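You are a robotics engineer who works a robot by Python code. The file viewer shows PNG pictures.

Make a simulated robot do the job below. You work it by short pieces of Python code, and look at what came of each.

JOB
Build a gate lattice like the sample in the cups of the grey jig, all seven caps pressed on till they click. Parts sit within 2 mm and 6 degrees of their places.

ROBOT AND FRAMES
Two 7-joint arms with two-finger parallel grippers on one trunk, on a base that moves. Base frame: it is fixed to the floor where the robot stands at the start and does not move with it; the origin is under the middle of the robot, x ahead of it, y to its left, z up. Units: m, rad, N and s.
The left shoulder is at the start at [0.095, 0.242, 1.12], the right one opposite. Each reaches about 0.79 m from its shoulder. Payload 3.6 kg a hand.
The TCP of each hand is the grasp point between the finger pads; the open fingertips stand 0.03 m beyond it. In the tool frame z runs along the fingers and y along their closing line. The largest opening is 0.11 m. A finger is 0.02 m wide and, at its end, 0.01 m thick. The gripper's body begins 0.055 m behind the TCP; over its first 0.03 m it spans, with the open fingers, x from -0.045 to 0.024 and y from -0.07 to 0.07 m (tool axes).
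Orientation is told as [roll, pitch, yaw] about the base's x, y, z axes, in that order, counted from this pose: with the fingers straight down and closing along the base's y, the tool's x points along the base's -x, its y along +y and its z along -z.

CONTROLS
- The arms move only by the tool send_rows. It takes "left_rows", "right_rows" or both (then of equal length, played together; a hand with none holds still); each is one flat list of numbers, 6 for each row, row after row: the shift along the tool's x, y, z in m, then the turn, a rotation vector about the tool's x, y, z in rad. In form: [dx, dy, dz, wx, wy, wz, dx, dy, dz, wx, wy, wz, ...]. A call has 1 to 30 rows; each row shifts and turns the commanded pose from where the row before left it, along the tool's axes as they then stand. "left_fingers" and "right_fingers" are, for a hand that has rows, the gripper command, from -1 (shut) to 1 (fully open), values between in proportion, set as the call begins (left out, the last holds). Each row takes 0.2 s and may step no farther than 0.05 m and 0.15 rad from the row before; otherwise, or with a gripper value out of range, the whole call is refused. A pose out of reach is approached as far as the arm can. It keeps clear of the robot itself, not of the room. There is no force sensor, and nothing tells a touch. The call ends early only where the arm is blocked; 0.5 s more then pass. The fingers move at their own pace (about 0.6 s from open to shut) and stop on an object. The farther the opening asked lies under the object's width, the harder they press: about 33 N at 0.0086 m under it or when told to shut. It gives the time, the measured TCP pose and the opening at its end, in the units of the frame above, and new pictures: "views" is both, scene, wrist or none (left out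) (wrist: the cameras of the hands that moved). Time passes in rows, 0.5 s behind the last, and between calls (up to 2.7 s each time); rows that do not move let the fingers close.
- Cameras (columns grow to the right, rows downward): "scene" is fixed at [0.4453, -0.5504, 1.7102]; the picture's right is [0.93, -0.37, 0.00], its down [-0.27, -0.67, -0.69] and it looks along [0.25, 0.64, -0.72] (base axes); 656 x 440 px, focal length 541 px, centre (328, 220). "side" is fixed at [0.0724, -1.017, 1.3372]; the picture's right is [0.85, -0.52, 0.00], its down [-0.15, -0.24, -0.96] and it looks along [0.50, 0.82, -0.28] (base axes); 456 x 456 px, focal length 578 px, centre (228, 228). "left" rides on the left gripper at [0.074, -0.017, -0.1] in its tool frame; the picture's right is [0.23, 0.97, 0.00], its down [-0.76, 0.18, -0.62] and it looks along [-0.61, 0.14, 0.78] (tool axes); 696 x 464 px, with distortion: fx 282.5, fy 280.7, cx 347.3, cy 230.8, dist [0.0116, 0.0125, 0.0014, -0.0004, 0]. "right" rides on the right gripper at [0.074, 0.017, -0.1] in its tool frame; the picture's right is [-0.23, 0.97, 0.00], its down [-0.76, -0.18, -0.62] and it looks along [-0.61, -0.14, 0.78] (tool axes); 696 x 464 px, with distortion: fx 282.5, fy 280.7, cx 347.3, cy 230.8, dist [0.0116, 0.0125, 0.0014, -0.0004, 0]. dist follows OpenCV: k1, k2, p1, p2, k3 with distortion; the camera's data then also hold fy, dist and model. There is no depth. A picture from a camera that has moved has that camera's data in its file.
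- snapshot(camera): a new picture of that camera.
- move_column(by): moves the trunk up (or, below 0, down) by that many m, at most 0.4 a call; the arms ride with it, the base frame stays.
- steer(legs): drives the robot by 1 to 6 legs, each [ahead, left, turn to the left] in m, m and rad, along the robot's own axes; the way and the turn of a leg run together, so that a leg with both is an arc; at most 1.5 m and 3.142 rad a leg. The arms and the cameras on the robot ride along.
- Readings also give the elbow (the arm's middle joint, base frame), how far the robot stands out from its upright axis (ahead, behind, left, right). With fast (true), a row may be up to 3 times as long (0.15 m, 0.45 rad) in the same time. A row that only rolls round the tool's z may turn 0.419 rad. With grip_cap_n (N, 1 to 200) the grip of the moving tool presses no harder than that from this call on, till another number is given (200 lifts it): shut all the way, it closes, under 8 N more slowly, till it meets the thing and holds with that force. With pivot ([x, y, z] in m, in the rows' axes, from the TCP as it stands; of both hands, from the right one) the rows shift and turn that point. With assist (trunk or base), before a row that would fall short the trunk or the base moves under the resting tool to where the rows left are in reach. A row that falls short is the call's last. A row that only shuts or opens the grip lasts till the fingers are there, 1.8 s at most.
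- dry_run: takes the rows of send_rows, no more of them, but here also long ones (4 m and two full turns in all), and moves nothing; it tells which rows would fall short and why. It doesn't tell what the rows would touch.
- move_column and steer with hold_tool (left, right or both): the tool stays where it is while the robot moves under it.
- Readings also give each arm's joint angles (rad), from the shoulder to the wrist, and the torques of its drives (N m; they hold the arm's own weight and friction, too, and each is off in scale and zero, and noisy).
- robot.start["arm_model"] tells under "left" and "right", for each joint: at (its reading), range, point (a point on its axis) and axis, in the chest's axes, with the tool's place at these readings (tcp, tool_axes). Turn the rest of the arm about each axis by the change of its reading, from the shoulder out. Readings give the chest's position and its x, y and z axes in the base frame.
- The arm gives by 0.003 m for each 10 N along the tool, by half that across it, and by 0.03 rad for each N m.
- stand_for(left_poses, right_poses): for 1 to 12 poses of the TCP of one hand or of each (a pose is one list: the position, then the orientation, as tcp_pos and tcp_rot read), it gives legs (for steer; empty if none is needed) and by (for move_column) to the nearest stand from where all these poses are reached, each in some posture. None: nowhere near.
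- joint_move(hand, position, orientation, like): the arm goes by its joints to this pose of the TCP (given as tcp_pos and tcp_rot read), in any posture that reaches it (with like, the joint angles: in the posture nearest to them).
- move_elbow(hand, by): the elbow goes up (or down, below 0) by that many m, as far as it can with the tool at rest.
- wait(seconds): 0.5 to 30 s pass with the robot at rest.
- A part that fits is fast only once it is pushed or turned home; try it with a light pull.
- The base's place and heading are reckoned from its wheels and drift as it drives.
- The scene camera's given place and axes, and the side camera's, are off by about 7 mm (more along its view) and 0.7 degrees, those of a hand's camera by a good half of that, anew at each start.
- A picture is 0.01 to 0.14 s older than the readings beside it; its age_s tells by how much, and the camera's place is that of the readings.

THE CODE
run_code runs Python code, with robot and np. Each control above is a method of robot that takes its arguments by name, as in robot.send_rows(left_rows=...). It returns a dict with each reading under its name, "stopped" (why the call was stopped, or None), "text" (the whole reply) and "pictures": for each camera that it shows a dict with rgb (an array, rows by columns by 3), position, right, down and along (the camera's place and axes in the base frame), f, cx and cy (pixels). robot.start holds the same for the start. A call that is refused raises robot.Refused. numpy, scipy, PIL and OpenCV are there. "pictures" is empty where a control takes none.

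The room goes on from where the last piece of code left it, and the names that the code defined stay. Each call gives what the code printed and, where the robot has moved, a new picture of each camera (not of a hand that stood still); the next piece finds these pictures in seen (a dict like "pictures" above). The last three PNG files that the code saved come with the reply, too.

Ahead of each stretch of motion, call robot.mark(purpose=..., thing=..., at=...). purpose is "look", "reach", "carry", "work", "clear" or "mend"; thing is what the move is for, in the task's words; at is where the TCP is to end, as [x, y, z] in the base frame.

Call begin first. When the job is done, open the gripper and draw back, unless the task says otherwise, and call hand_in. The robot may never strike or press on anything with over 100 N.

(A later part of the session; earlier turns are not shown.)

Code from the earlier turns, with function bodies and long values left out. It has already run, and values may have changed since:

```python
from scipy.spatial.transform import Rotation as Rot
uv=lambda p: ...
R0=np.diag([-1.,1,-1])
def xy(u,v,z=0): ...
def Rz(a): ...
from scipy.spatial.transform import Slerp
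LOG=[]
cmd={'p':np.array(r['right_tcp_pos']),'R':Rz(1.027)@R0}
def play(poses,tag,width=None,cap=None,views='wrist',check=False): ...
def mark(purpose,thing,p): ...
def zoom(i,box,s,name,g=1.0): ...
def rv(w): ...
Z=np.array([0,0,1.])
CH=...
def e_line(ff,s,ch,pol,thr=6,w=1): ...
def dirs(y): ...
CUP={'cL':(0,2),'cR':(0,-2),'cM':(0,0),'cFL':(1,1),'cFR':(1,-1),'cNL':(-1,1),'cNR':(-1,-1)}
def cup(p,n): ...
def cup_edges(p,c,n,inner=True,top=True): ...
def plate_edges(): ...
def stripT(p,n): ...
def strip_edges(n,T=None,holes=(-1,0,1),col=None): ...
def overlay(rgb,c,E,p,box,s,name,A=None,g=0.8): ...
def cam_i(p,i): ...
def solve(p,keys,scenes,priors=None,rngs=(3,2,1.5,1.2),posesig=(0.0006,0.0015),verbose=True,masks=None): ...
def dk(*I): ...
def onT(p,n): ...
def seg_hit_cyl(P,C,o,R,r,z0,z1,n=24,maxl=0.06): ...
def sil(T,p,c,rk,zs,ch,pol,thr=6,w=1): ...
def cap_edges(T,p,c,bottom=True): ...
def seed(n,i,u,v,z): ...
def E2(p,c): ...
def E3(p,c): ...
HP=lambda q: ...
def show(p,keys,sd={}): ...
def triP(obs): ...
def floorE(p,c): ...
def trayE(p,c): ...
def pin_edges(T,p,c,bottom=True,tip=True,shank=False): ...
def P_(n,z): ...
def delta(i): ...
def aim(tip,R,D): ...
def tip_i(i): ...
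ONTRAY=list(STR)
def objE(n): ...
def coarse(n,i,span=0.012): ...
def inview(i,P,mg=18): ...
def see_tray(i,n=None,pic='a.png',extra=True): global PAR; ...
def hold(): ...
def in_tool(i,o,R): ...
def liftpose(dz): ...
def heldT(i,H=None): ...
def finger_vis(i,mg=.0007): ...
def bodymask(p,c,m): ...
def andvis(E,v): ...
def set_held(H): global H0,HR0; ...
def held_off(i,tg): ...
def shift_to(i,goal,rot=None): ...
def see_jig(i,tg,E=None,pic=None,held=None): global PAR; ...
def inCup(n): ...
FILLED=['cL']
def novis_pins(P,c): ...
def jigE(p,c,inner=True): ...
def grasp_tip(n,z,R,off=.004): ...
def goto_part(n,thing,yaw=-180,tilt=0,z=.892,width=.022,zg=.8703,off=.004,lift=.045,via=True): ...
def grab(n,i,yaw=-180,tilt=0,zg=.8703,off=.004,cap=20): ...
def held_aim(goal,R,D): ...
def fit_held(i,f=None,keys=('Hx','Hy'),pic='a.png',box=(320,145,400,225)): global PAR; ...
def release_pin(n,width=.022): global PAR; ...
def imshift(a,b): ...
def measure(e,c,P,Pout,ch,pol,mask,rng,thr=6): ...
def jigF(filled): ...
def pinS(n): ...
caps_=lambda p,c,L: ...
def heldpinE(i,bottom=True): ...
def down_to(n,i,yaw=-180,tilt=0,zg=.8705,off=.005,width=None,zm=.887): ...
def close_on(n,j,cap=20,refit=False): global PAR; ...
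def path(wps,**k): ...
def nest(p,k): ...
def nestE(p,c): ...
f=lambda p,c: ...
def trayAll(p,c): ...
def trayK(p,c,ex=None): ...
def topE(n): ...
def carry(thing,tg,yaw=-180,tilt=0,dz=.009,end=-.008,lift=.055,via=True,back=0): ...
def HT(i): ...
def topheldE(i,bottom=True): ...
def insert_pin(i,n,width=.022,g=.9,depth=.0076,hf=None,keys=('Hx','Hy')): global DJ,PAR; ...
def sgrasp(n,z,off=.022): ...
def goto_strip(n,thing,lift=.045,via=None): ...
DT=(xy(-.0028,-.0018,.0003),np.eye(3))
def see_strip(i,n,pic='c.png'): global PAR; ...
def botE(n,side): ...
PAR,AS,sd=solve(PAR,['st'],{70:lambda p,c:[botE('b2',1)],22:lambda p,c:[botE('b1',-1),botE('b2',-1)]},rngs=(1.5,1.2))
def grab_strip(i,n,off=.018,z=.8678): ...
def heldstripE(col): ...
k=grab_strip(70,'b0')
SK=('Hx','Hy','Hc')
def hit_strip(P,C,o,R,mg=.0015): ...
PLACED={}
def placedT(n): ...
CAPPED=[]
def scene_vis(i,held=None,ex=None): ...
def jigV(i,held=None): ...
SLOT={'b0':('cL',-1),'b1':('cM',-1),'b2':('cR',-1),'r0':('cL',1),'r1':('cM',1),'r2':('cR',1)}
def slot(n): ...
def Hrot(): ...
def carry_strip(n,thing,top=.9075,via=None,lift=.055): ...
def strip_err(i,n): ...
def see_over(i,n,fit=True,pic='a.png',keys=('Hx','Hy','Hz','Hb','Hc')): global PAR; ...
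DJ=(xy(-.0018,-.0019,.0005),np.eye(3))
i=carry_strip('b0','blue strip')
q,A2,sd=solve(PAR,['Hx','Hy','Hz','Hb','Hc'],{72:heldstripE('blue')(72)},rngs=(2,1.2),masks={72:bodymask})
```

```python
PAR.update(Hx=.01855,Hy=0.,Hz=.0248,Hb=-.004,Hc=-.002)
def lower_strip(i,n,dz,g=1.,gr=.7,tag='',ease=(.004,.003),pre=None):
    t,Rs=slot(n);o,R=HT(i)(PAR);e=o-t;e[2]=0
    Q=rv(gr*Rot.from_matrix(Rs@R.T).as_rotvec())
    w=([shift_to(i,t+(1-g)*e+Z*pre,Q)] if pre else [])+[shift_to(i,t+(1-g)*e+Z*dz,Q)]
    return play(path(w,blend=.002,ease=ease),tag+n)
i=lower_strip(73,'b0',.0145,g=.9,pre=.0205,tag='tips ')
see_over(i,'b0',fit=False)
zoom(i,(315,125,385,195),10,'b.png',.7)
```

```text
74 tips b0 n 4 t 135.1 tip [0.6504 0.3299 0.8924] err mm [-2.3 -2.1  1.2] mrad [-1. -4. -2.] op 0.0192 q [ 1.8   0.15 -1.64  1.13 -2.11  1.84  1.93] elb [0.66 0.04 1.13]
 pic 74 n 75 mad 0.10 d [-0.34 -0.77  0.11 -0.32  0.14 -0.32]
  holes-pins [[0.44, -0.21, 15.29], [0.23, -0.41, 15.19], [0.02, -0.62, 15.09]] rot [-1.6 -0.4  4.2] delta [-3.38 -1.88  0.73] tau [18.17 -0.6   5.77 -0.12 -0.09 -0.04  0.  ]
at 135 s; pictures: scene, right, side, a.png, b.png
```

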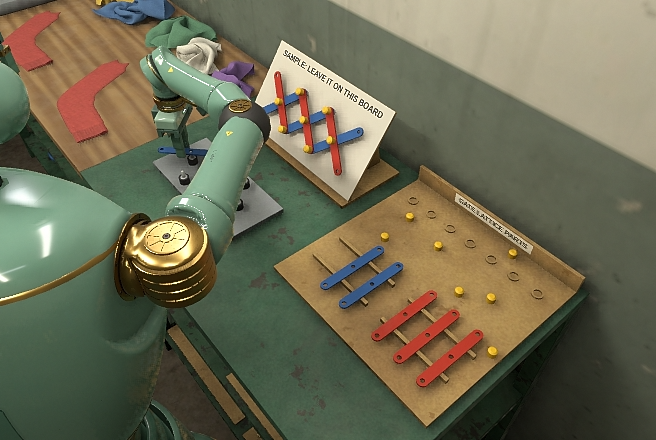

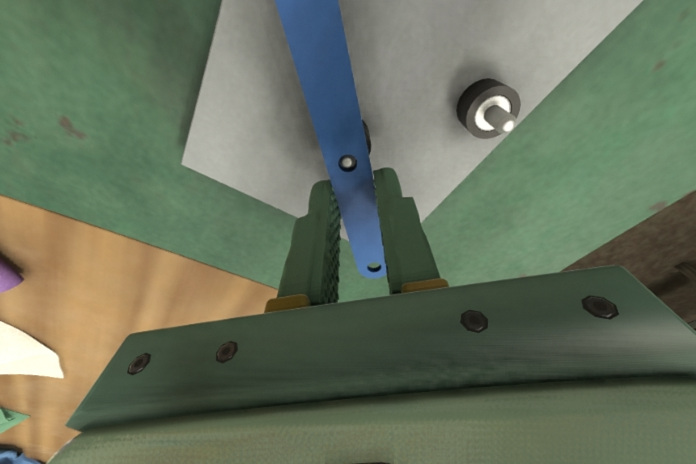

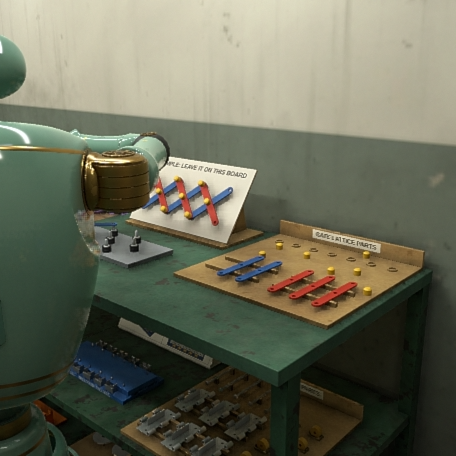

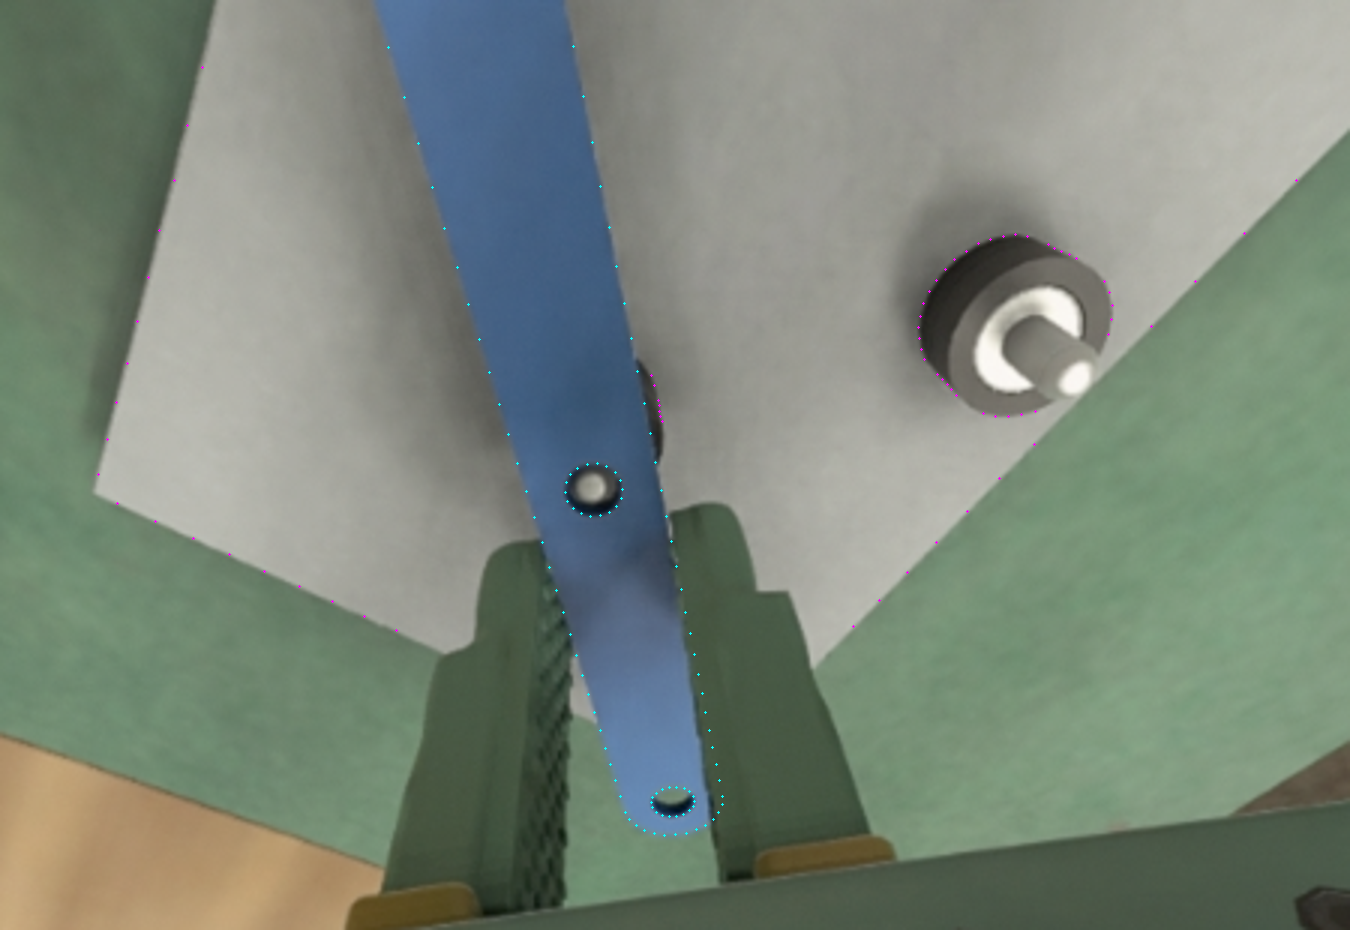

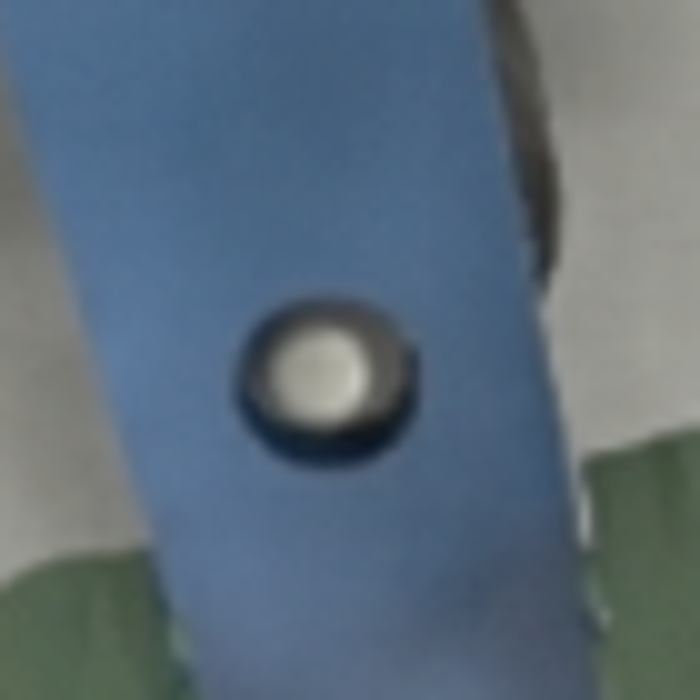

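```python
def check_strip(i,n):
    col='blue' if n[0]=='b' else 'red';keys=['Hx','Hy','Hb','Hc']
    q,_,_=solve(PAR,keys,{i:heldstripE(col)(i)},rngs=(2,1.2),masks={i:bodymask},verbose=False);d=np.array([q[k]-PAR[k] for k in keys])*1e3;print('  in-grip change',d.round(2));return d
i=lower_strip(74,'b0',.007,g=.7,gr=.4,tag='half ')
e,Q=see_over(i,'b0',fit=False,pic=None);d=check_strip(i,'b0')
assert e[1,2]<8.8 and abs(d[2])<15
i=lower_strip(i,'b0',.0003,g=.3,gr=0,tag='seat ')
e,Q=see_over(i,'b0',fit=False);d=check_strip(i,'b0')
```

```text
75 half b0 n 4 t 136.1 tip [0.6502 0.3302 0.8842] err mm [-4.5 -1.9 -0.3] mrad [-2. -2. -4.] op 0.0192 q [ 1.78  0.14 -1.64  1.13 -2.11  1.83  1.93] elb [0.66 0.04 1.12]
 pic 75 n 69 mad 0.10 d [ 0.52  0.07  0.11 -0.09 -0.18 -0.6 ]
  holes-pins [[0.03, 0.56, 6.39], [-0.15, 0.39, 6.32], [-0.32, 0.22, 6.25]] rot [-0.5 -1.   3.5] delta [-3.58 -1.35  0.05] tau [18.26  0.52  5.82  0.39 -0.07 -0.09  0.05]
  in-grip change [-0.17  0.03  3.22  1.11]
76 seat b0 n 3 t 136.8 tip [0.6503 0.3301 0.8782] err mm [-3.  -0.8  1.3] mrad [-2. -5. -4.] op 0.0192 q [ 1.78  0.14 -1.64  1.13 -2.12  1.82  1.94] elb [0.66 0.04 1.12]
 pic 76 n 75 mad 0.12 d [ 0.19 -0.63 -0.57  0.34  0.11  0.3 ]
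  holes-pins [[0.01, 0.75, 0.7], [-0.17, 0.57, 0.74], [-0.35, 0.39, 0.79]] rot [-0.2  1.1  3.6] delta [-3.64 -1.06  0.46] tau [17.85  0.32  5.91  0.58 -0.05 -0.13  0.04]
  in-grip change [-0.26  0.03  3.8   1.15]
at 137 s; pictures: scene, right, side, a.png
```

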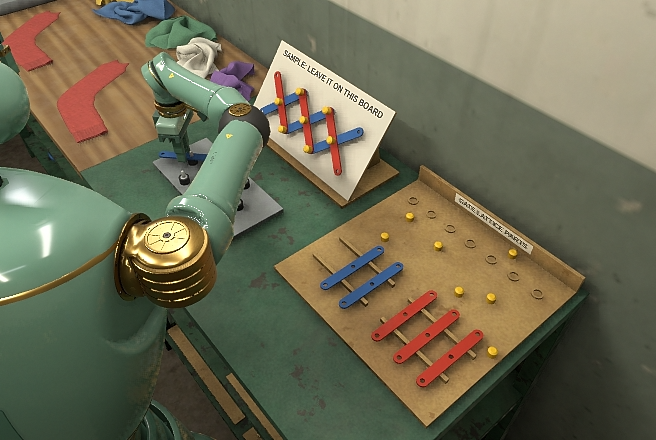

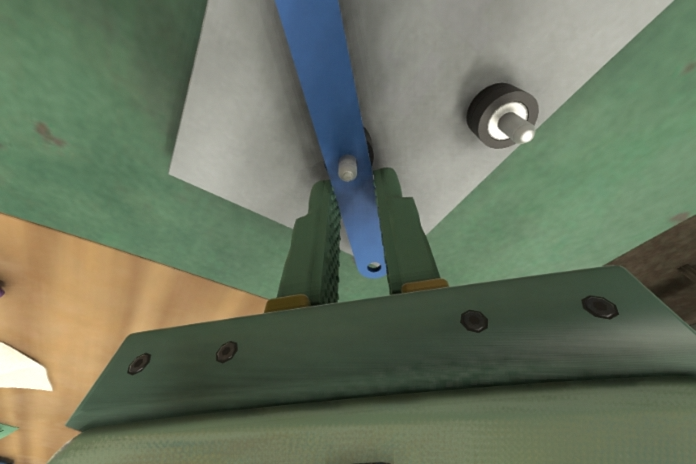

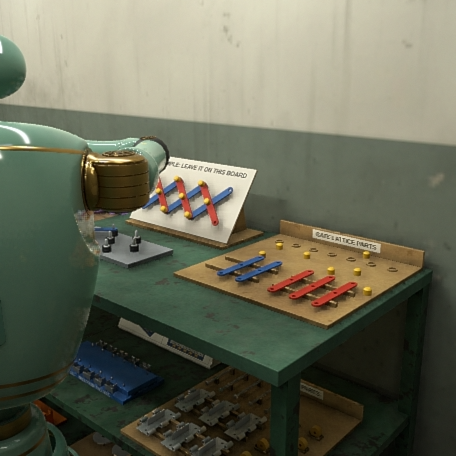

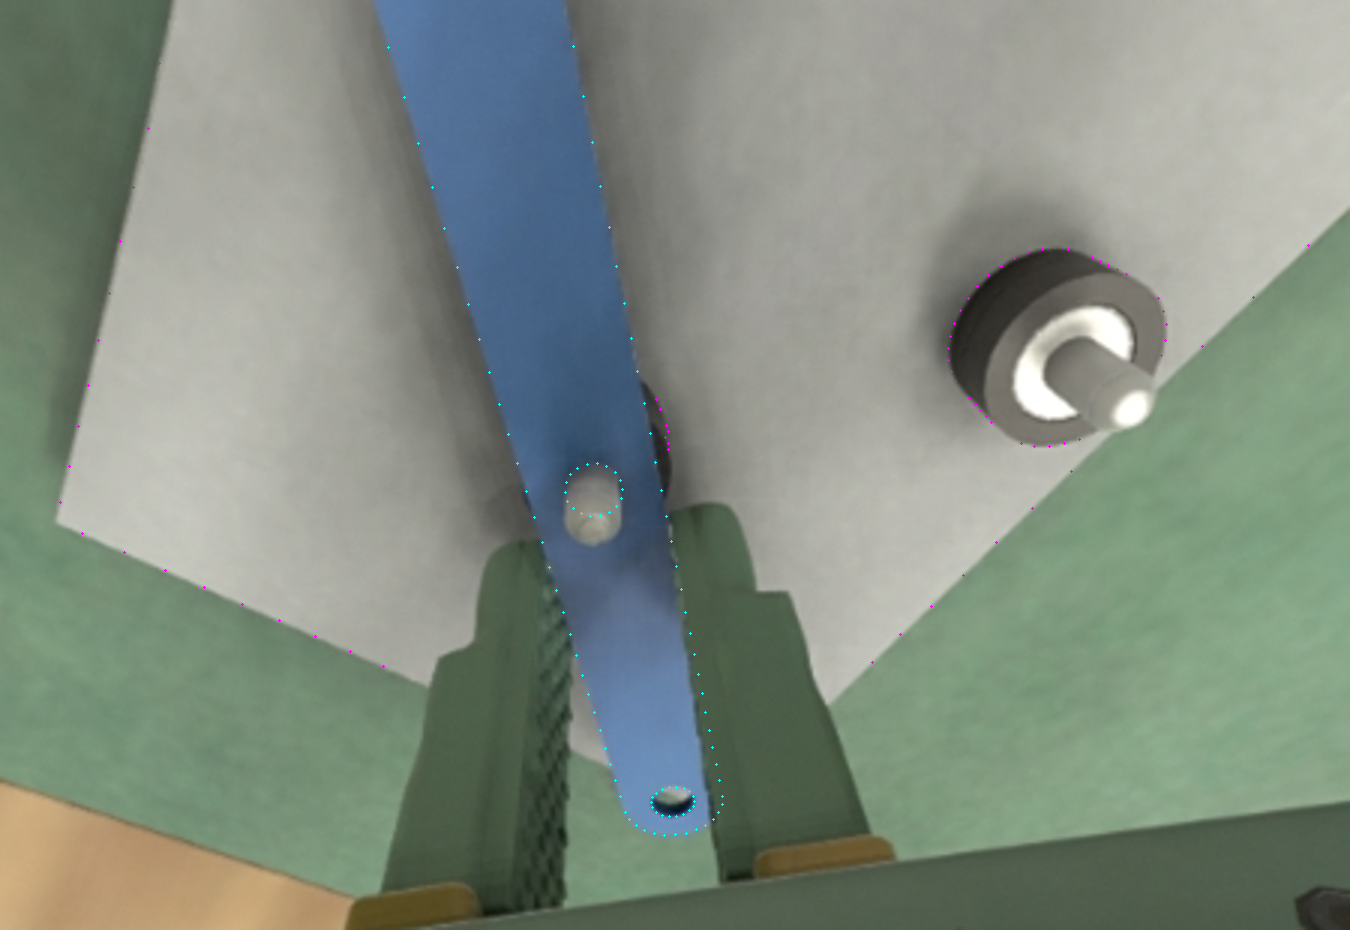

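```python
def release_strip(n,thing):
    global PAR
    mark('clear',thing,cmd['p']+Z*.045)
    i=play(hold(),'open',width=.032)
    t,Rs=slot(n);m='J'+n;PAR.update({m+'x':t[0],m+'y':t[1],m+'z':t[2],m+'a':np.arctan2(Rs[1,0],Rs[0,0])});PLACED[m]='blue' if n[0]=='b' else 'red'
    PAR,AS,sd=solve(PAR,dk(i),{i:jigV(i)},rngs=(3,1.2))
    f=lambda p,c:andvis(strip_edges(m,T=placedT(m),col=PLACED[m]),scene_vis(i,None,m))
    q,AS,sd=solve(PAR,[m+k for k in 'xyza'],{i:f},rngs=(2,1.2));print('  placed error',[round((q[m+k]-PAR[m+k])*1e3,2) for k in 'xyza'],[round(sd[m+k]*1e3,2) for k in 'xyza'])
    return i
release_strip('b0','blue strip')
DT=(xy(-.0036,-.0013,.0005),np.eye(3))
def sgrasp(n,z,off=.018):
    a,b=dirs(PAR[n+'a']); return P_(n,z)-a*off,Rz(PAR[n+'a']+np.pi)@R0
i=goto_strip('b1','blue strip',via=xy(.70,-.05,.93))
H=see_strip(i,'b1',None)
assert abs(H[0][1])<.003
k=grab_strip(i,'b1');assert .018<LOG[k]['op']<.021
def fit_grip(k,n):
    global PAR
    keys=['Hx','Hy','Hz','Hb','Hc'];old={a:PAR[a] for a in keys}
    PAR,A2,sd=solve(PAR,keys,{k:heldstripE('blue' if n[0]=='b' else 'red')(k)},rngs=(2,1.2),masks={k:bodymask},priors=lambda q:[(q[a]-old[a])/(.0007 if a[1] in 'xyz' else .004) for a in keys]);show(PAR,keys,sd)
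fit_grip(k,'b1')
DJ=(xy(-.0035,-.0015,.0003),np.eye(3))
i=carry_strip('b1','blue strip',via=xy(.70,-.05,.935))
see_over(i,'b1',fit=False);check_strip(i,'b1');
```

```text
77 open n 1 t 137.4 tip [0.6503 0.3301 0.8782] err mm [-3.   0.1 -0. ] mrad [-3. -4. -4.] op 0.0325 q [ 1.78  0.14 -1.64  1.12 -2.12  1.82  1.93] elb [0.65 0.04 1.12]
 pic 77 n 75 mad 0.10 d [ 0.54 -0.47  0.11  0.57 -0.29  0.12]
 pic 77 n 87 mad 0.22 d [ 0.54 -0.47  0.11  0.57 -0.29  0.12]
  placed error [np.float64(0.04), np.float64(0.38), np.float64(0.62), np.float64(-3.96)] [np.float64(0.52), np.float64(0.35), np.float64(0.55), np.float64(1.01)]
78 above b1 n 21 t 141.8 tip [ 0.7227 -0.1739  0.8855] err mm [-3.1 -0.4  0.9] mrad [1. 4. 1.] op 0.0325 q [ 2.03  1.86 -1.82  2.27 -2.27  1.97  0.51] elb [ 0.57 -0.42  1.1 ]
 pic 78 n 329 mad 0.11 d [ 0.25 -0.26 -0.18  0.14 -1.91 -0.45]
  moved [0.01 0.06 0.47] pts 198 in tool [18.08  0.07 43.22] yaw mrad -0.2 delta [-3.64 -1.17  0.68] [-0.2  1.6  0.2]
79 at b1 n 4 t 142.8 tip [ 0.7227 -0.174   0.8671] err mm [-2.1 -1.   1.3] mrad [1. 6. 1.] op 0.0325 q [ 2.01  1.86 -1.87  2.26 -2.27  1.88  0.55] elb [ 0.57 -0.42  1.1 ]
 pic 79 n 267 mad 0.11 d [ 0.28 -0.38 -1.   -0.07 -1.16 -0.2 ]
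  moved [-0.02  0.   -0.14] pts 157 in tool [17.28  0.34 24.61] yaw mrad 0.1 delta [-2.93 -0.83  0.44] [-0.5  2.8  0.1]
80 grip b1 n 1 t 144.1 tip [ 0.7227 -0.174   0.8671] err mm [-1.9 -1.1  1.6] mrad [1. 6. 1.] op 0.019 q [ 2.01  1.86 -1.87  2.26 -2.27  1.88  0.55] elb [ 0.57 -0.42  1.1 ]
 pic 80 n 83 mad 0.13 d [0. 0. 0. 0. 0. 0.]
Hx 17.49(0.19), Hy -0.04(0.06), Hz 24.68(0.33), Hb -1.24(2.64), Hc -1.80(1.05)
81 over b1 n 19 t 148.0 tip [0.6504 0.2301 0.9019] err mm [-2.5 -0.7  0.4] mrad [3. 4. 3.] op 0.019 q [ 1.85  0.49 -1.65  1.66 -2.1   1.84  2.1 ] elb [ 0.71 -0.05  1.14]
 pic 81 n 122 mad 0.10 d [-0.66 -1.38  0.52 -0.65  0.1  -0.8 ]
  holes-pins [[-0.22, -0.42, 25.02], [-0.18, -0.38, 24.72], [-0.14, -0.34, 24.41]] rot [-2.7 -3.5 -0.8] delta [-3.71 -1.87  0.75] tau [15.47  0.38  6.53 -0.17 -0.1  -0.09 -0.03]
  in-grip change [0.06 0.04 1.84 1.25]
at 148 s; pictures: scene, right, side, a.png
```

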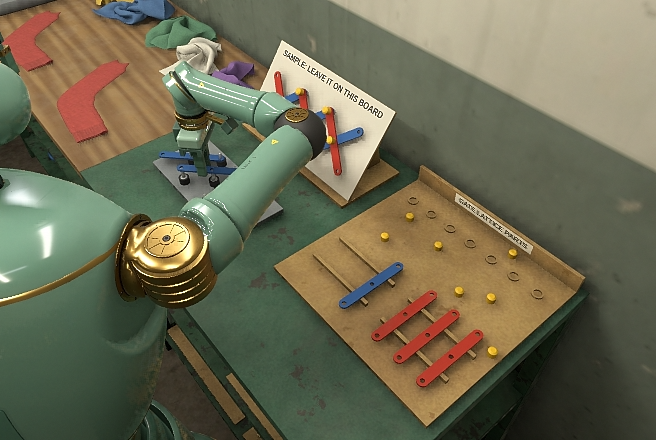

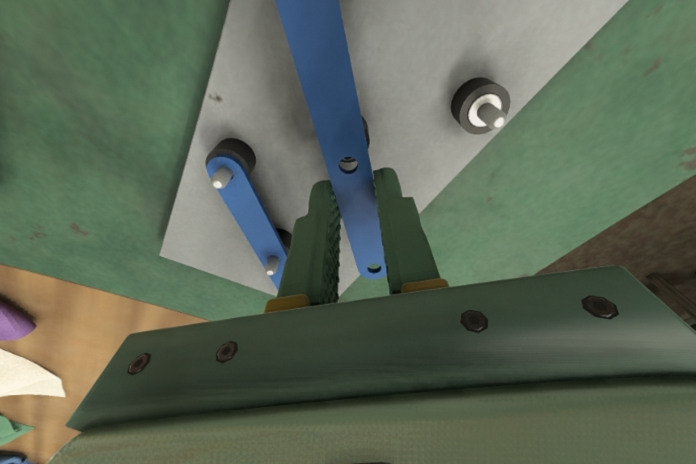

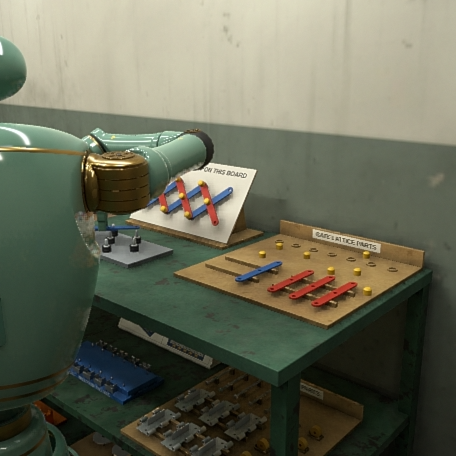

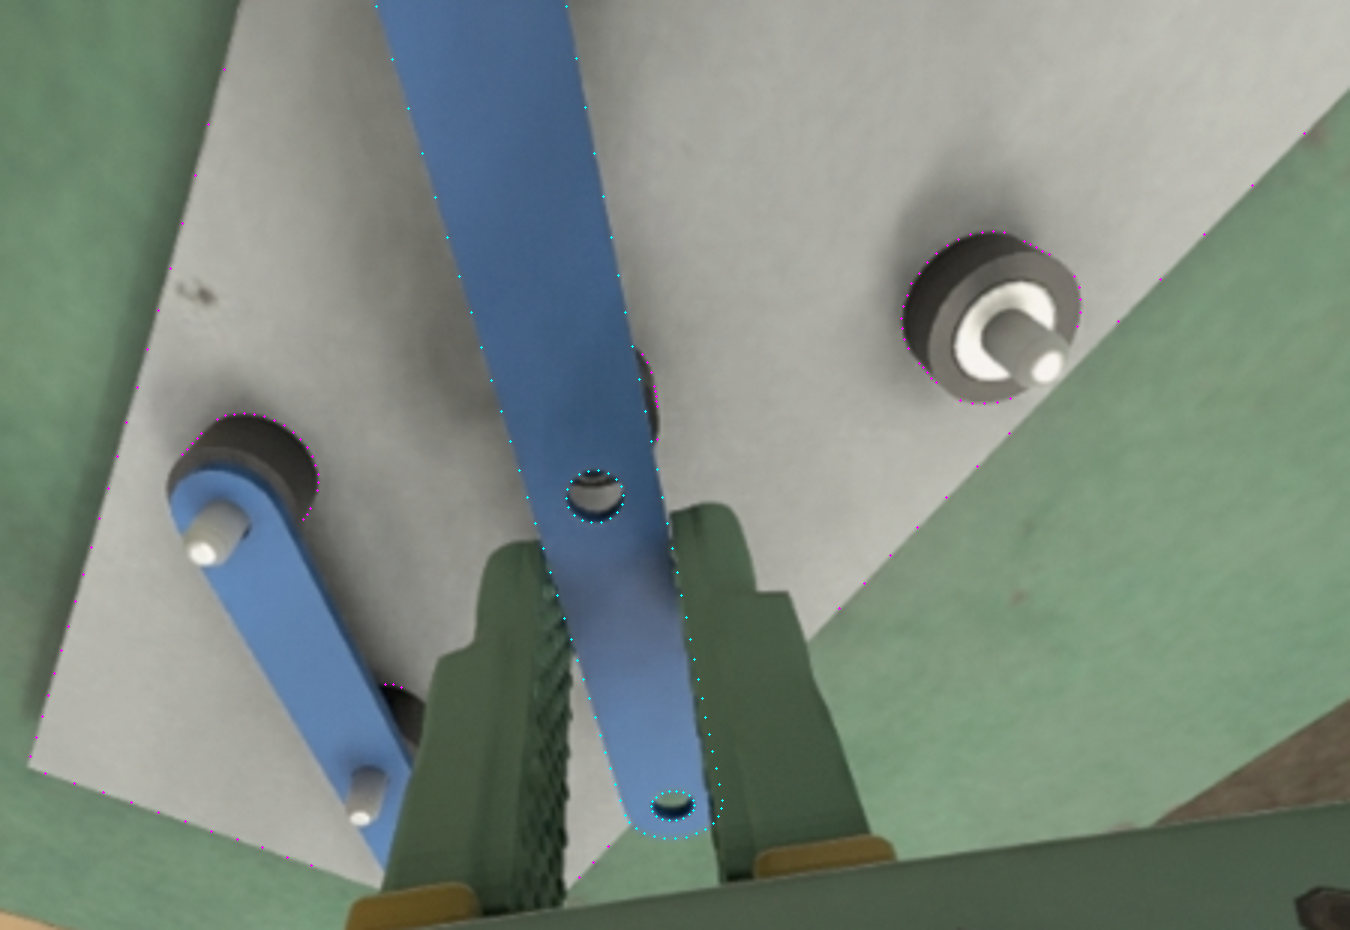

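```python
def thread(i,n,thing,end=.0003):
    e,_=strip_err(i,n);assert np.abs(e[:,:2]).max()<.004e3
    i=lower_strip(i,n,.0142,g=.8,gr=.5,pre=.0205,tag='tips ')
    e,Q=see_over(i,n,fit=False,pic=None);d=check_strip(i,n)
    assert np.hypot(e[:,0],e[:,1]).max()<1.4 and abs(d[2])<15
    i=lower_strip(i,n,.007,g=.6,gr=.3,tag='half ')
    e,Q=see_over(i,n,fit=False,pic=None);d=check_strip(i,n)
    assert e[1,2]<8.8 and abs(d[2])<15
    i=lower_strip(i,n,end,g=.3,gr=0,tag='seat ')
    e,Q=see_over(i,n,fit=False,pic='b.png');d=check_strip(i,n)
    assert e[1,2]<end*1e3+1.8 and abs(d[2])<20
    return release_strip(n,thing)
def fetch(n,thing,via,z=.8678):
    i=goto_strip(n,thing,via=via)
    H=see_strip(i,n,None)
    assert abs(H[0][1])<.003
    k=grab_strip(i,n,z=z);assert .018<LOG[k]['op']<.021
    fit_grip(k,n)
    i=carry_strip(n,thing,via=None if via is None else via+Z*.005)
    see_over(i,n,fit=False);check_strip(i,n);return i
thread(81,'b1','blue strip')
i=fetch('b2','blue strip',xy(.70,-.08,.93))
```

```text
82 tips b1 n 4 t 148.9 tip [0.6506 0.2304 0.8913] err mm [-3.3 -0.1  0.6] mrad [-1.  0.  1.] op 0.019 q [ 1.83  0.48 -1.66  1.65 -2.11  1.82  2.11] elb [ 0.71 -0.05  1.13]
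 pic 82 n 119 mad 0.12 d [ 0.04 -1.02 -0.11  0.19 -0.03 -0.05]
  holes-pins [[0.3, 0.83, 13.33], [0.33, 0.85, 13.62], [0.36, 0.88, 13.92]] rot [ 3.1  2.8 -0.6] delta [-3.32 -0.97  0.06] tau [15.85  0.56  6.64  0.56 -0.2  -0.15  0.07]
  in-grip change [0.06 0.04 0.69 1.73]
83 half b1 n 3 t 149.7 tip [0.6504 0.2299 0.8847] err mm [-3.3 -0.5  0.6] mrad [-2. -1.  1.] op 0.019 q [ 1.82  0.48 -1.66  1.65 -2.12  1.82  2.12] elb [ 0.71 -0.05  1.12]
 pic 83 n 118 mad 0.12 d [-0.13 -0.47  0.97  0.24 -0.18  0.22]
  holes-pins [[-0.15, 0.42, 8.12], [-0.1, 0.47, 8.38], [-0.06, 0.51, 8.64]] rot [ 2.9  2.3 -1. ] delta [-3.56 -0.86  1.42] tau [15.95  0.52  6.79  0.63 -0.11 -0.07  0.09]
  in-grip change [0.01 0.04 0.01 2.29]
84 seat b1 n 4 t 150.6 tip [0.6504 0.2297 0.8766] err mm [-3.3 -1.5  2.1] mrad [1. 2. 2.] op 0.019 q [ 1.8   0.48 -1.66  1.66 -2.12  1.8   2.12] elb [ 0.71 -0.05  1.12]
 pic 84 n 115 mad 0.13 d [-0.68 -0.08  0.03 -0.27 -0.56 -0.06]
  holes-pins [[-0.44, 0.03, 0.55], [-0.37, 0.1, 0.58], [-0.3, 0.16, 0.6]] rot [ 0.6 -0.1 -1.3] delta [-3.87 -1.08  1.76] tau [14.79  0.19  6.19  0.43 -0.1  -0.04  0.04]
  in-grip change [-0.01  0.07  0.34  0.67]
85 open n 1 t 151.2 tip [0.6504 0.2297 0.8766] err mm [-3.5 -0.6  0.8] mrad [-1.  4.  2.] op 0.0326 q [ 1.8   0.48 -1.66  1.65 -2.12  1.8   2.12] elb [ 0.71 -0.05  1.12]
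 pic 85 n 115 mad 0.16 d [ 0.65 -0.83 -0.96  0.97 -0.41  0.31]
 pic 85 n 64 mad 0.13 d [ 0.65 -0.83 -0.96  0.97 -0.41  0.31]
  placed error [np.float64(-0.4), np.float64(-0.09), np.float64(0.31), np.float64(0.3)] [np.float64(0.63), np.float64(0.4), np.float64(0.54), np.float64(1.24)]
86 above b2 n 20 t 155.4 tip [ 0.7222 -0.2289  0.8855] err mm [-3.6 -0.5 -0. ] mrad [-2.  0.  2.] op 0.0326 q [ 1.98  2.03 -1.74  2.25 -2.29  2.    0.3 ] elb [ 0.52 -0.45  1.09]
 pic 86 n 364 mad 0.10 d [ 0.23 -0.2  -0.42  0.54 -1.45  0.17]
  moved [0.07 0.04 0.28] pts 201 in tool [18.65 -0.11 42.45] yaw mrad 1.9 delta [-4.18 -1.4  -0.14] [-2.4 -0.8  2.2]
87 at b2 n 4 t 156.8 tip [ 0.7229 -0.2288  0.8679] err mm [-4.3 -1.3 -0.2] mrad [-4. -1.  3.] op 0.0326 q [ 2.03  2.03 -1.85  2.24 -2.33  1.94  0.32] elb [ 0.52 -0.45  1.08]
 pic 87 n 292 mad 0.12 d [-0.03 -0.66 -0.64 -0.54 -0.96  0.71]
  moved [ 0.04  0.01 -0.06] pts 151 in tool [19.07  0.06 24.09] yaw mrad 1.3 delta [-5.19 -1.37 -0.95] [-5.1 -2.2  3.4]
88 grip b2 n 1 t 158.0 tip [ 0.7229 -0.2288  0.8679] err mm [-4.  -1.  -0.3] mrad [-4. -1.  3.] op 0.0195 q [ 2.02  2.04 -1.84  2.24 -2.32  1.94  0.32] elb [ 0.52 -0.45  1.08]
 pic 88 n 84 mad 0.11 d [0. 0. 0. 0. 0. 0.]
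Hx 18.75(0.19), Hy -0.01(0.06), Hz 23.85(0.33), Hb -0.49(2.65), Hc -1.26(1.04)
89 over b2 n 18 t 161.7 tip [0.649 0.132 0.901] err mm [-3.  -0.   0.9] mrad [-1.  1.  1.] op 0.0195 q [ 1.87  0.78 -1.67  2.02 -2.1   1.83  2.17] elb [ 0.73 -0.15  1.14]
 pic 89 n 132 mad 0.13 d [-0.15 -0.43  0.18  0.65  0.02 -0.91]
  holes-pins [[0.32, 0.93, 25.06], [0.28, 0.88, 25.02], [0.23, 0.84, 24.98]] rot [ 0.5 -1.3  0.9] delta [-3.22 -0.61  0.98] tau [13.55  0.12  6.58  0.41 -0.1  -0.1   0.05]
  in-grip change [0.11 0.04 2.44 0.87]
at 162 s; pictures: scene, right, side, b.png, a.png
```

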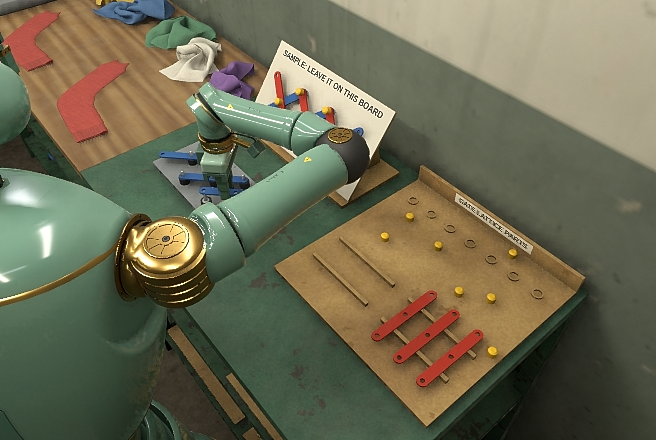

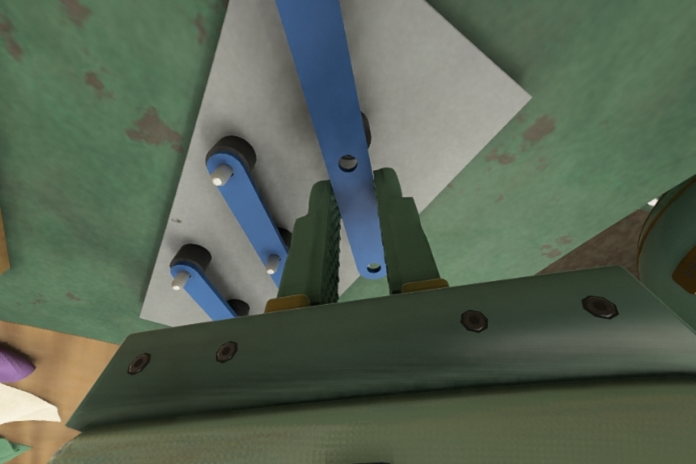

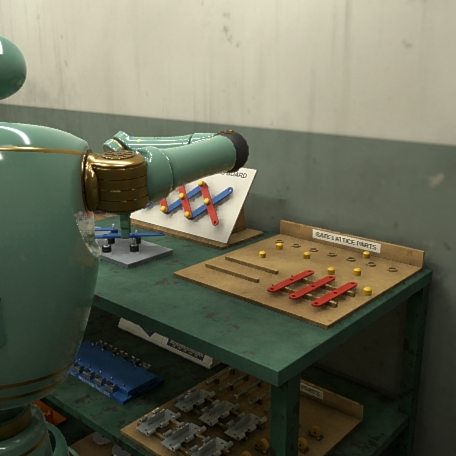

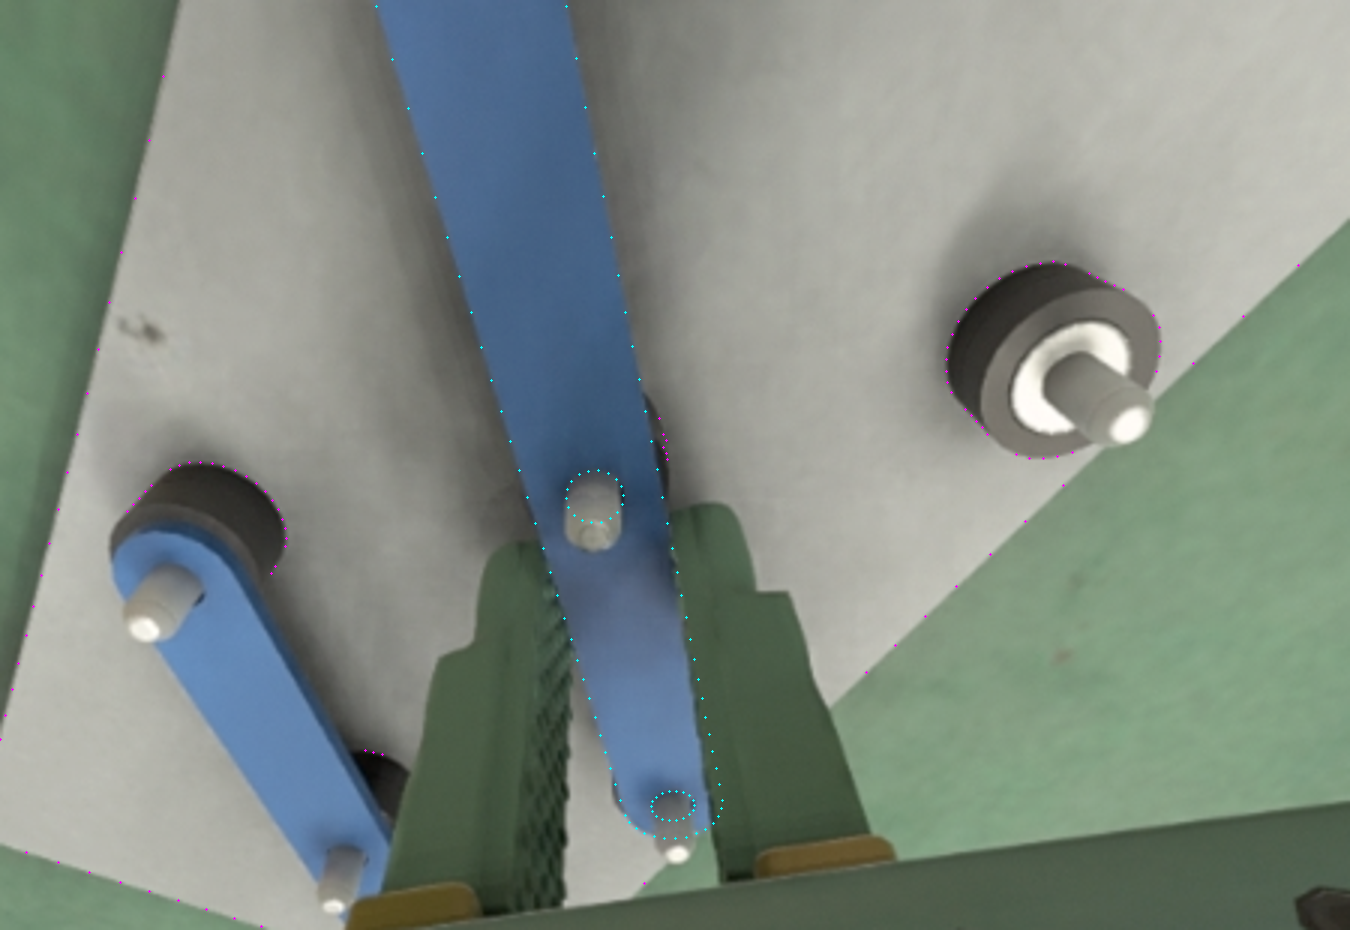

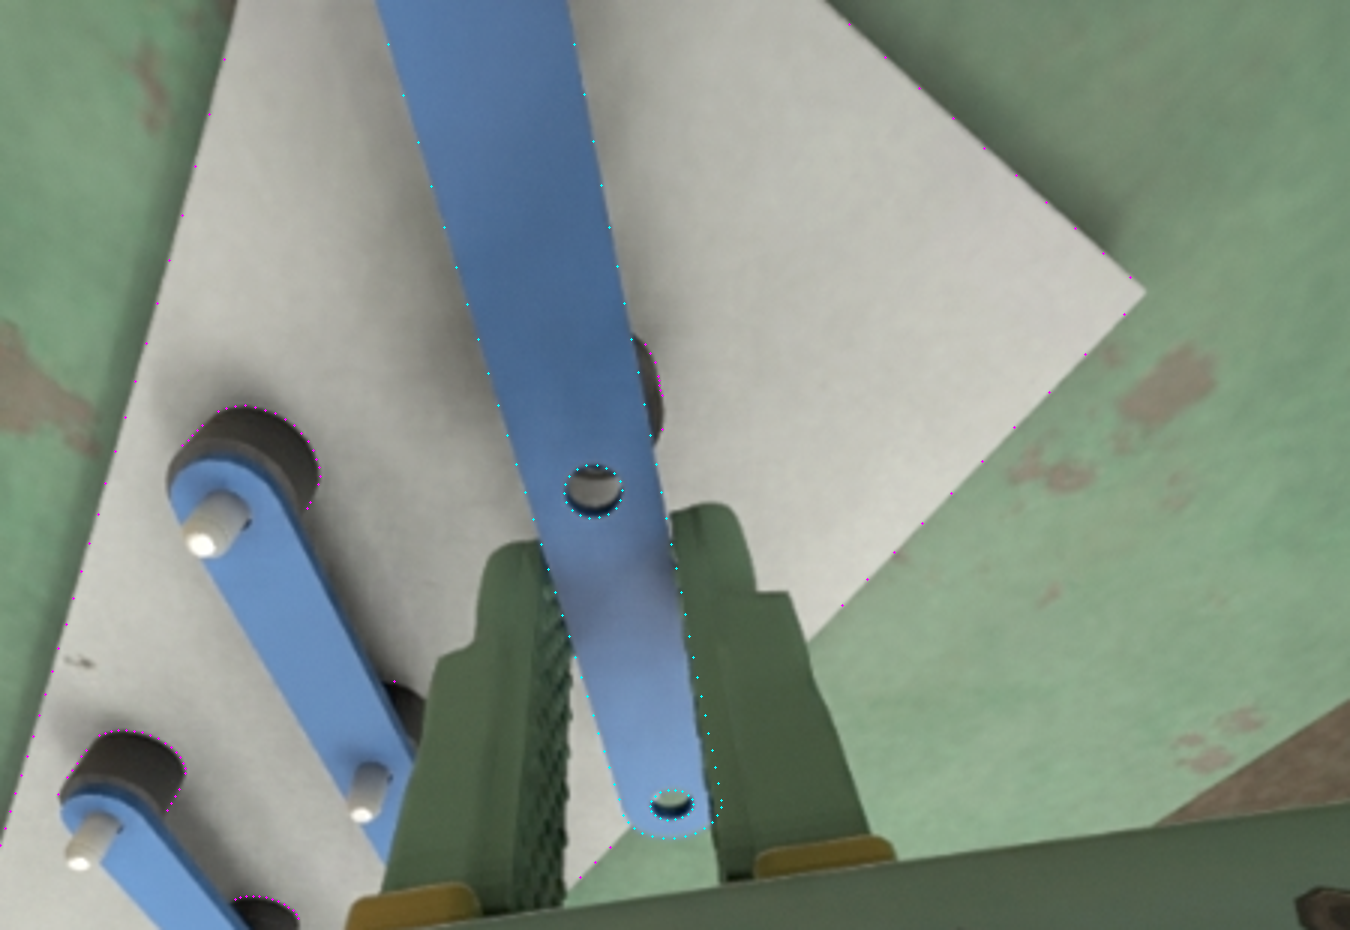

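```python
def thread(i,n,thing):
    red=n[0]=='r';o=.004 if red else 0
    end=max(.03-PAR['Hz']-.004,0)+.0008 if red else .0003
    e,_=strip_err(i,n);assert np.abs(e[:,:2]).max()<4
    i=lower_strip(i,n,.0142-o,g=.8,gr=.5,pre=.0205-o,tag='tips ')
    e,Q=see_over(i,n,fit=False,pic=None);d=check_strip(i,n)
    assert np.hypot(e[:,0],e[:,1]).max()<1.4 and abs(d[2])<15
    if not red:
        i=lower_strip(i,n,.007,g=.6,gr=.3,tag='half ')
        e,Q=see_over(i,n,fit=False,pic=None);d=check_strip(i,n)
        assert e[1,2]<8.8 and abs(d[2])<15
    i=lower_strip(i,n,end,g=.6 if red else .3,gr=.3 if red else 0,tag='seat ')
    e,Q=see_over(i,n,fit=False,pic='b.png');d=check_strip(i,n)
    assert e[1,2]<end*1e3+1.8 and abs(d[2])<20
    return release_strip(n,thing)
thread(89,'b2','blue strip')
DJ=(xy(-.0012,-.0012,.0005),np.eye(3));DT=(xy(-.0038,-.0014,.0002),np.eye(3))
i=fetch('r0','red strip',xy(.705,-.12,.93),z=.8683)
```

```text
90 tips b2 n 4 t 162.9 tip [0.6487 0.1313 0.8902] err mm [-3.   0.2 -1. ] mrad [-1.  2.  1.] op 0.0195 q [ 1.84  0.79 -1.68  2.02 -2.12  1.81  2.18] elb [ 0.73 -0.14  1.13]
 pic 90 n 125 mad 0.15 d [-0.28 -1.    0.6  -0.25  0.19 -1.34]
  holes-pins [[-0.46, 0.14, 12.73], [-0.47, 0.13, 12.71], [-0.48, 0.12, 12.69]] rot [ 0.3 -0.7  0.2] delta [-3.75 -0.66 -0.51] tau [13.28 -0.87  6.45  0.46 -0.07 -0.05  0.01]
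  in-grip change [0.1  0.05 0.94 1.37]
91 half b2 n 3 t 163.8 tip [0.649  0.1312 0.8845] err mm [-3.3 -1.  -0.1] mrad [-1.  2.  1.] op 0.0195 q [ 1.83  0.79 -1.68  2.02 -2.13  1.8   2.18] elb [ 0.73 -0.15  1.13]
 pic 91 n 107 mad 0.15 d [-0.2   0.04 -0.19  0.33  0.28 -1.03]
  holes-pins [[-0.21, -0.03, 7.04], [-0.21, -0.03, 7.0], [-0.2, -0.02, 6.96]] rot [ 0.2 -1.1 -0. ] delta [-3.77 -0.74 -0.5 ] tau [12.98 -0.55  6.35  0.22 -0.06 -0.08  0.  ]
  in-grip change [ 0.25  0.05 -1.33  0.83]
92 seat b2 n 3 t 164.6 tip [0.6491 0.1312 0.8778] err mm [-3.5 -1.2  0.9] mrad [-1.  1.  1.] op 0.0195 q [ 1.82  0.79 -1.69  2.02 -2.14  1.79  2.19] elb [ 0.73 -0.14  1.13]
 pic 92 n 109 mad 0.16 d [-0.67 -0.52 -0.29 -0.24  0.37 -1.13]
  holes-pins [[-0.54, -0.48, 1.2], [-0.51, -0.46, 1.15], [-0.49, -0.43, 1.1]] rot [-0.5 -0.5 -0.5] delta [-4.14 -1.18  0.35] tau [12.7   0.35  6.25  1.05  0.05  0.03  0.07]
  in-grip change [0.12 0.08 0.26 0.7 ]
93 open n 1 t 165.4 tip [0.6491 0.1312 0.8778] err mm [-3.5 -1.4  0.7] mrad [-1.  1.  1.] op 0.0322 q [ 1.82  0.79 -1.69  2.02 -2.14  1.79  2.19] elb [ 0.73 -0.14  1.13]
 pic 93 n 113 mad 0.17 d [-0.73 -0.66 -0.62 -0.05  0.27 -1.3 ]
 pic 93 n 64 mad 0.13 d [-0.73 -0.66 -0.62 -0.05  0.27 -1.3 ]
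  placed error [np.float64(-0.69), np.float64(-0.37), np.float64(-0.15), np.float64(-0.13)] [np.float64(0.63), np.float64(0.4), np.float64(0.55), np.float64(1.19)]
94 above r0 n 20 t 169.7 tip [ 0.7221 -0.318   0.8858] err mm [-3.3 -1.5  1.1] mrad [-1.  3. -1.] op 0.0322 q [ 1.96  2.22 -1.7   2.11 -2.32  2.01 -0.04] elb [ 0.47 -0.46  1.09]
 pic 94 n 343 mad 0.12 d [-0.09 -1.    0.14  0.57 -0.23  0.28]
  moved [ 0.03 -0.07 -1.12] pts 190 in tool [18.19 -0.46 43.69] yaw mrad 0.6 delta [-3.96 -1.95  0.85] [ 1.4  1.5 -0.6]
95 at r0 n 4 t 170.8 tip [ 0.7223 -0.3175  0.8675] err mm [-2.5 -1.5 -0.3] mrad [0. 4. 0.] op 0.0322 q [ 1.98  2.22 -1.77  2.11 -2.33  1.95 -0.01] elb [ 0.47 -0.46  1.08]
 pic 95 n 288 mad 0.14 d [-0.5  -0.66  0.32  1.6  -0.74 -0.57]
  moved [0.01 0.   0.25] pts 130 in tool [17.36  0.45 24.46] yaw mrad 0.0 delta [-3.32 -1.5  -0.06] [ 2.9  2.1 -0.3]
96 grip r0 n 1 t 171.6 tip [ 0.7223 -0.3175  0.8675] err mm [-2.2 -1.7 -0.6] mrad [0. 4. 0.] op 0.0193 q [ 1.98  2.22 -1.77  2.1  -2.33  1.95 -0.01] elb [ 0.47 -0.46  1.08]
 pic 96 n 82 mad 0.16 d [0. 0. 0. 0. 0. 0.]
Hx 17.32(0.19), Hy 0.02(0.06), Hz 23.99(0.34), Hb -1.17(2.71), Hc 2.66(1.10)
97 over r0 n 24 t 176.8 tip [0.6487 0.3042 0.901 ] err mm [-4.1 -0.8  0.3] mrad [-5.  3. -1.] op 0.0192 q [ 1.85  0.23 -1.67  1.29 -2.06  1.82  0.42] elb [0.68 0.02 1.14]
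 pic 97 n 123 mad 0.15 d [ 0.22  1.17 -0.75  0.97 -0.27 -0.2 ]
  holes-pins [[-2.67, 1.19, 19.66], [-2.62, 1.14, 19.33], [-2.56, 1.08, 18.99]] rot [ 5.  -1.8  1.1] delta [-3.84 -0.08 -0.44] tau [17.76  0.63  6.28 -0.12 -0.09 -0.1   0.03]
  in-grip change [ 0.03  0.03  1.95 -0.86]
at 177 s; pictures: scene, right, side, b.png, a.png
```

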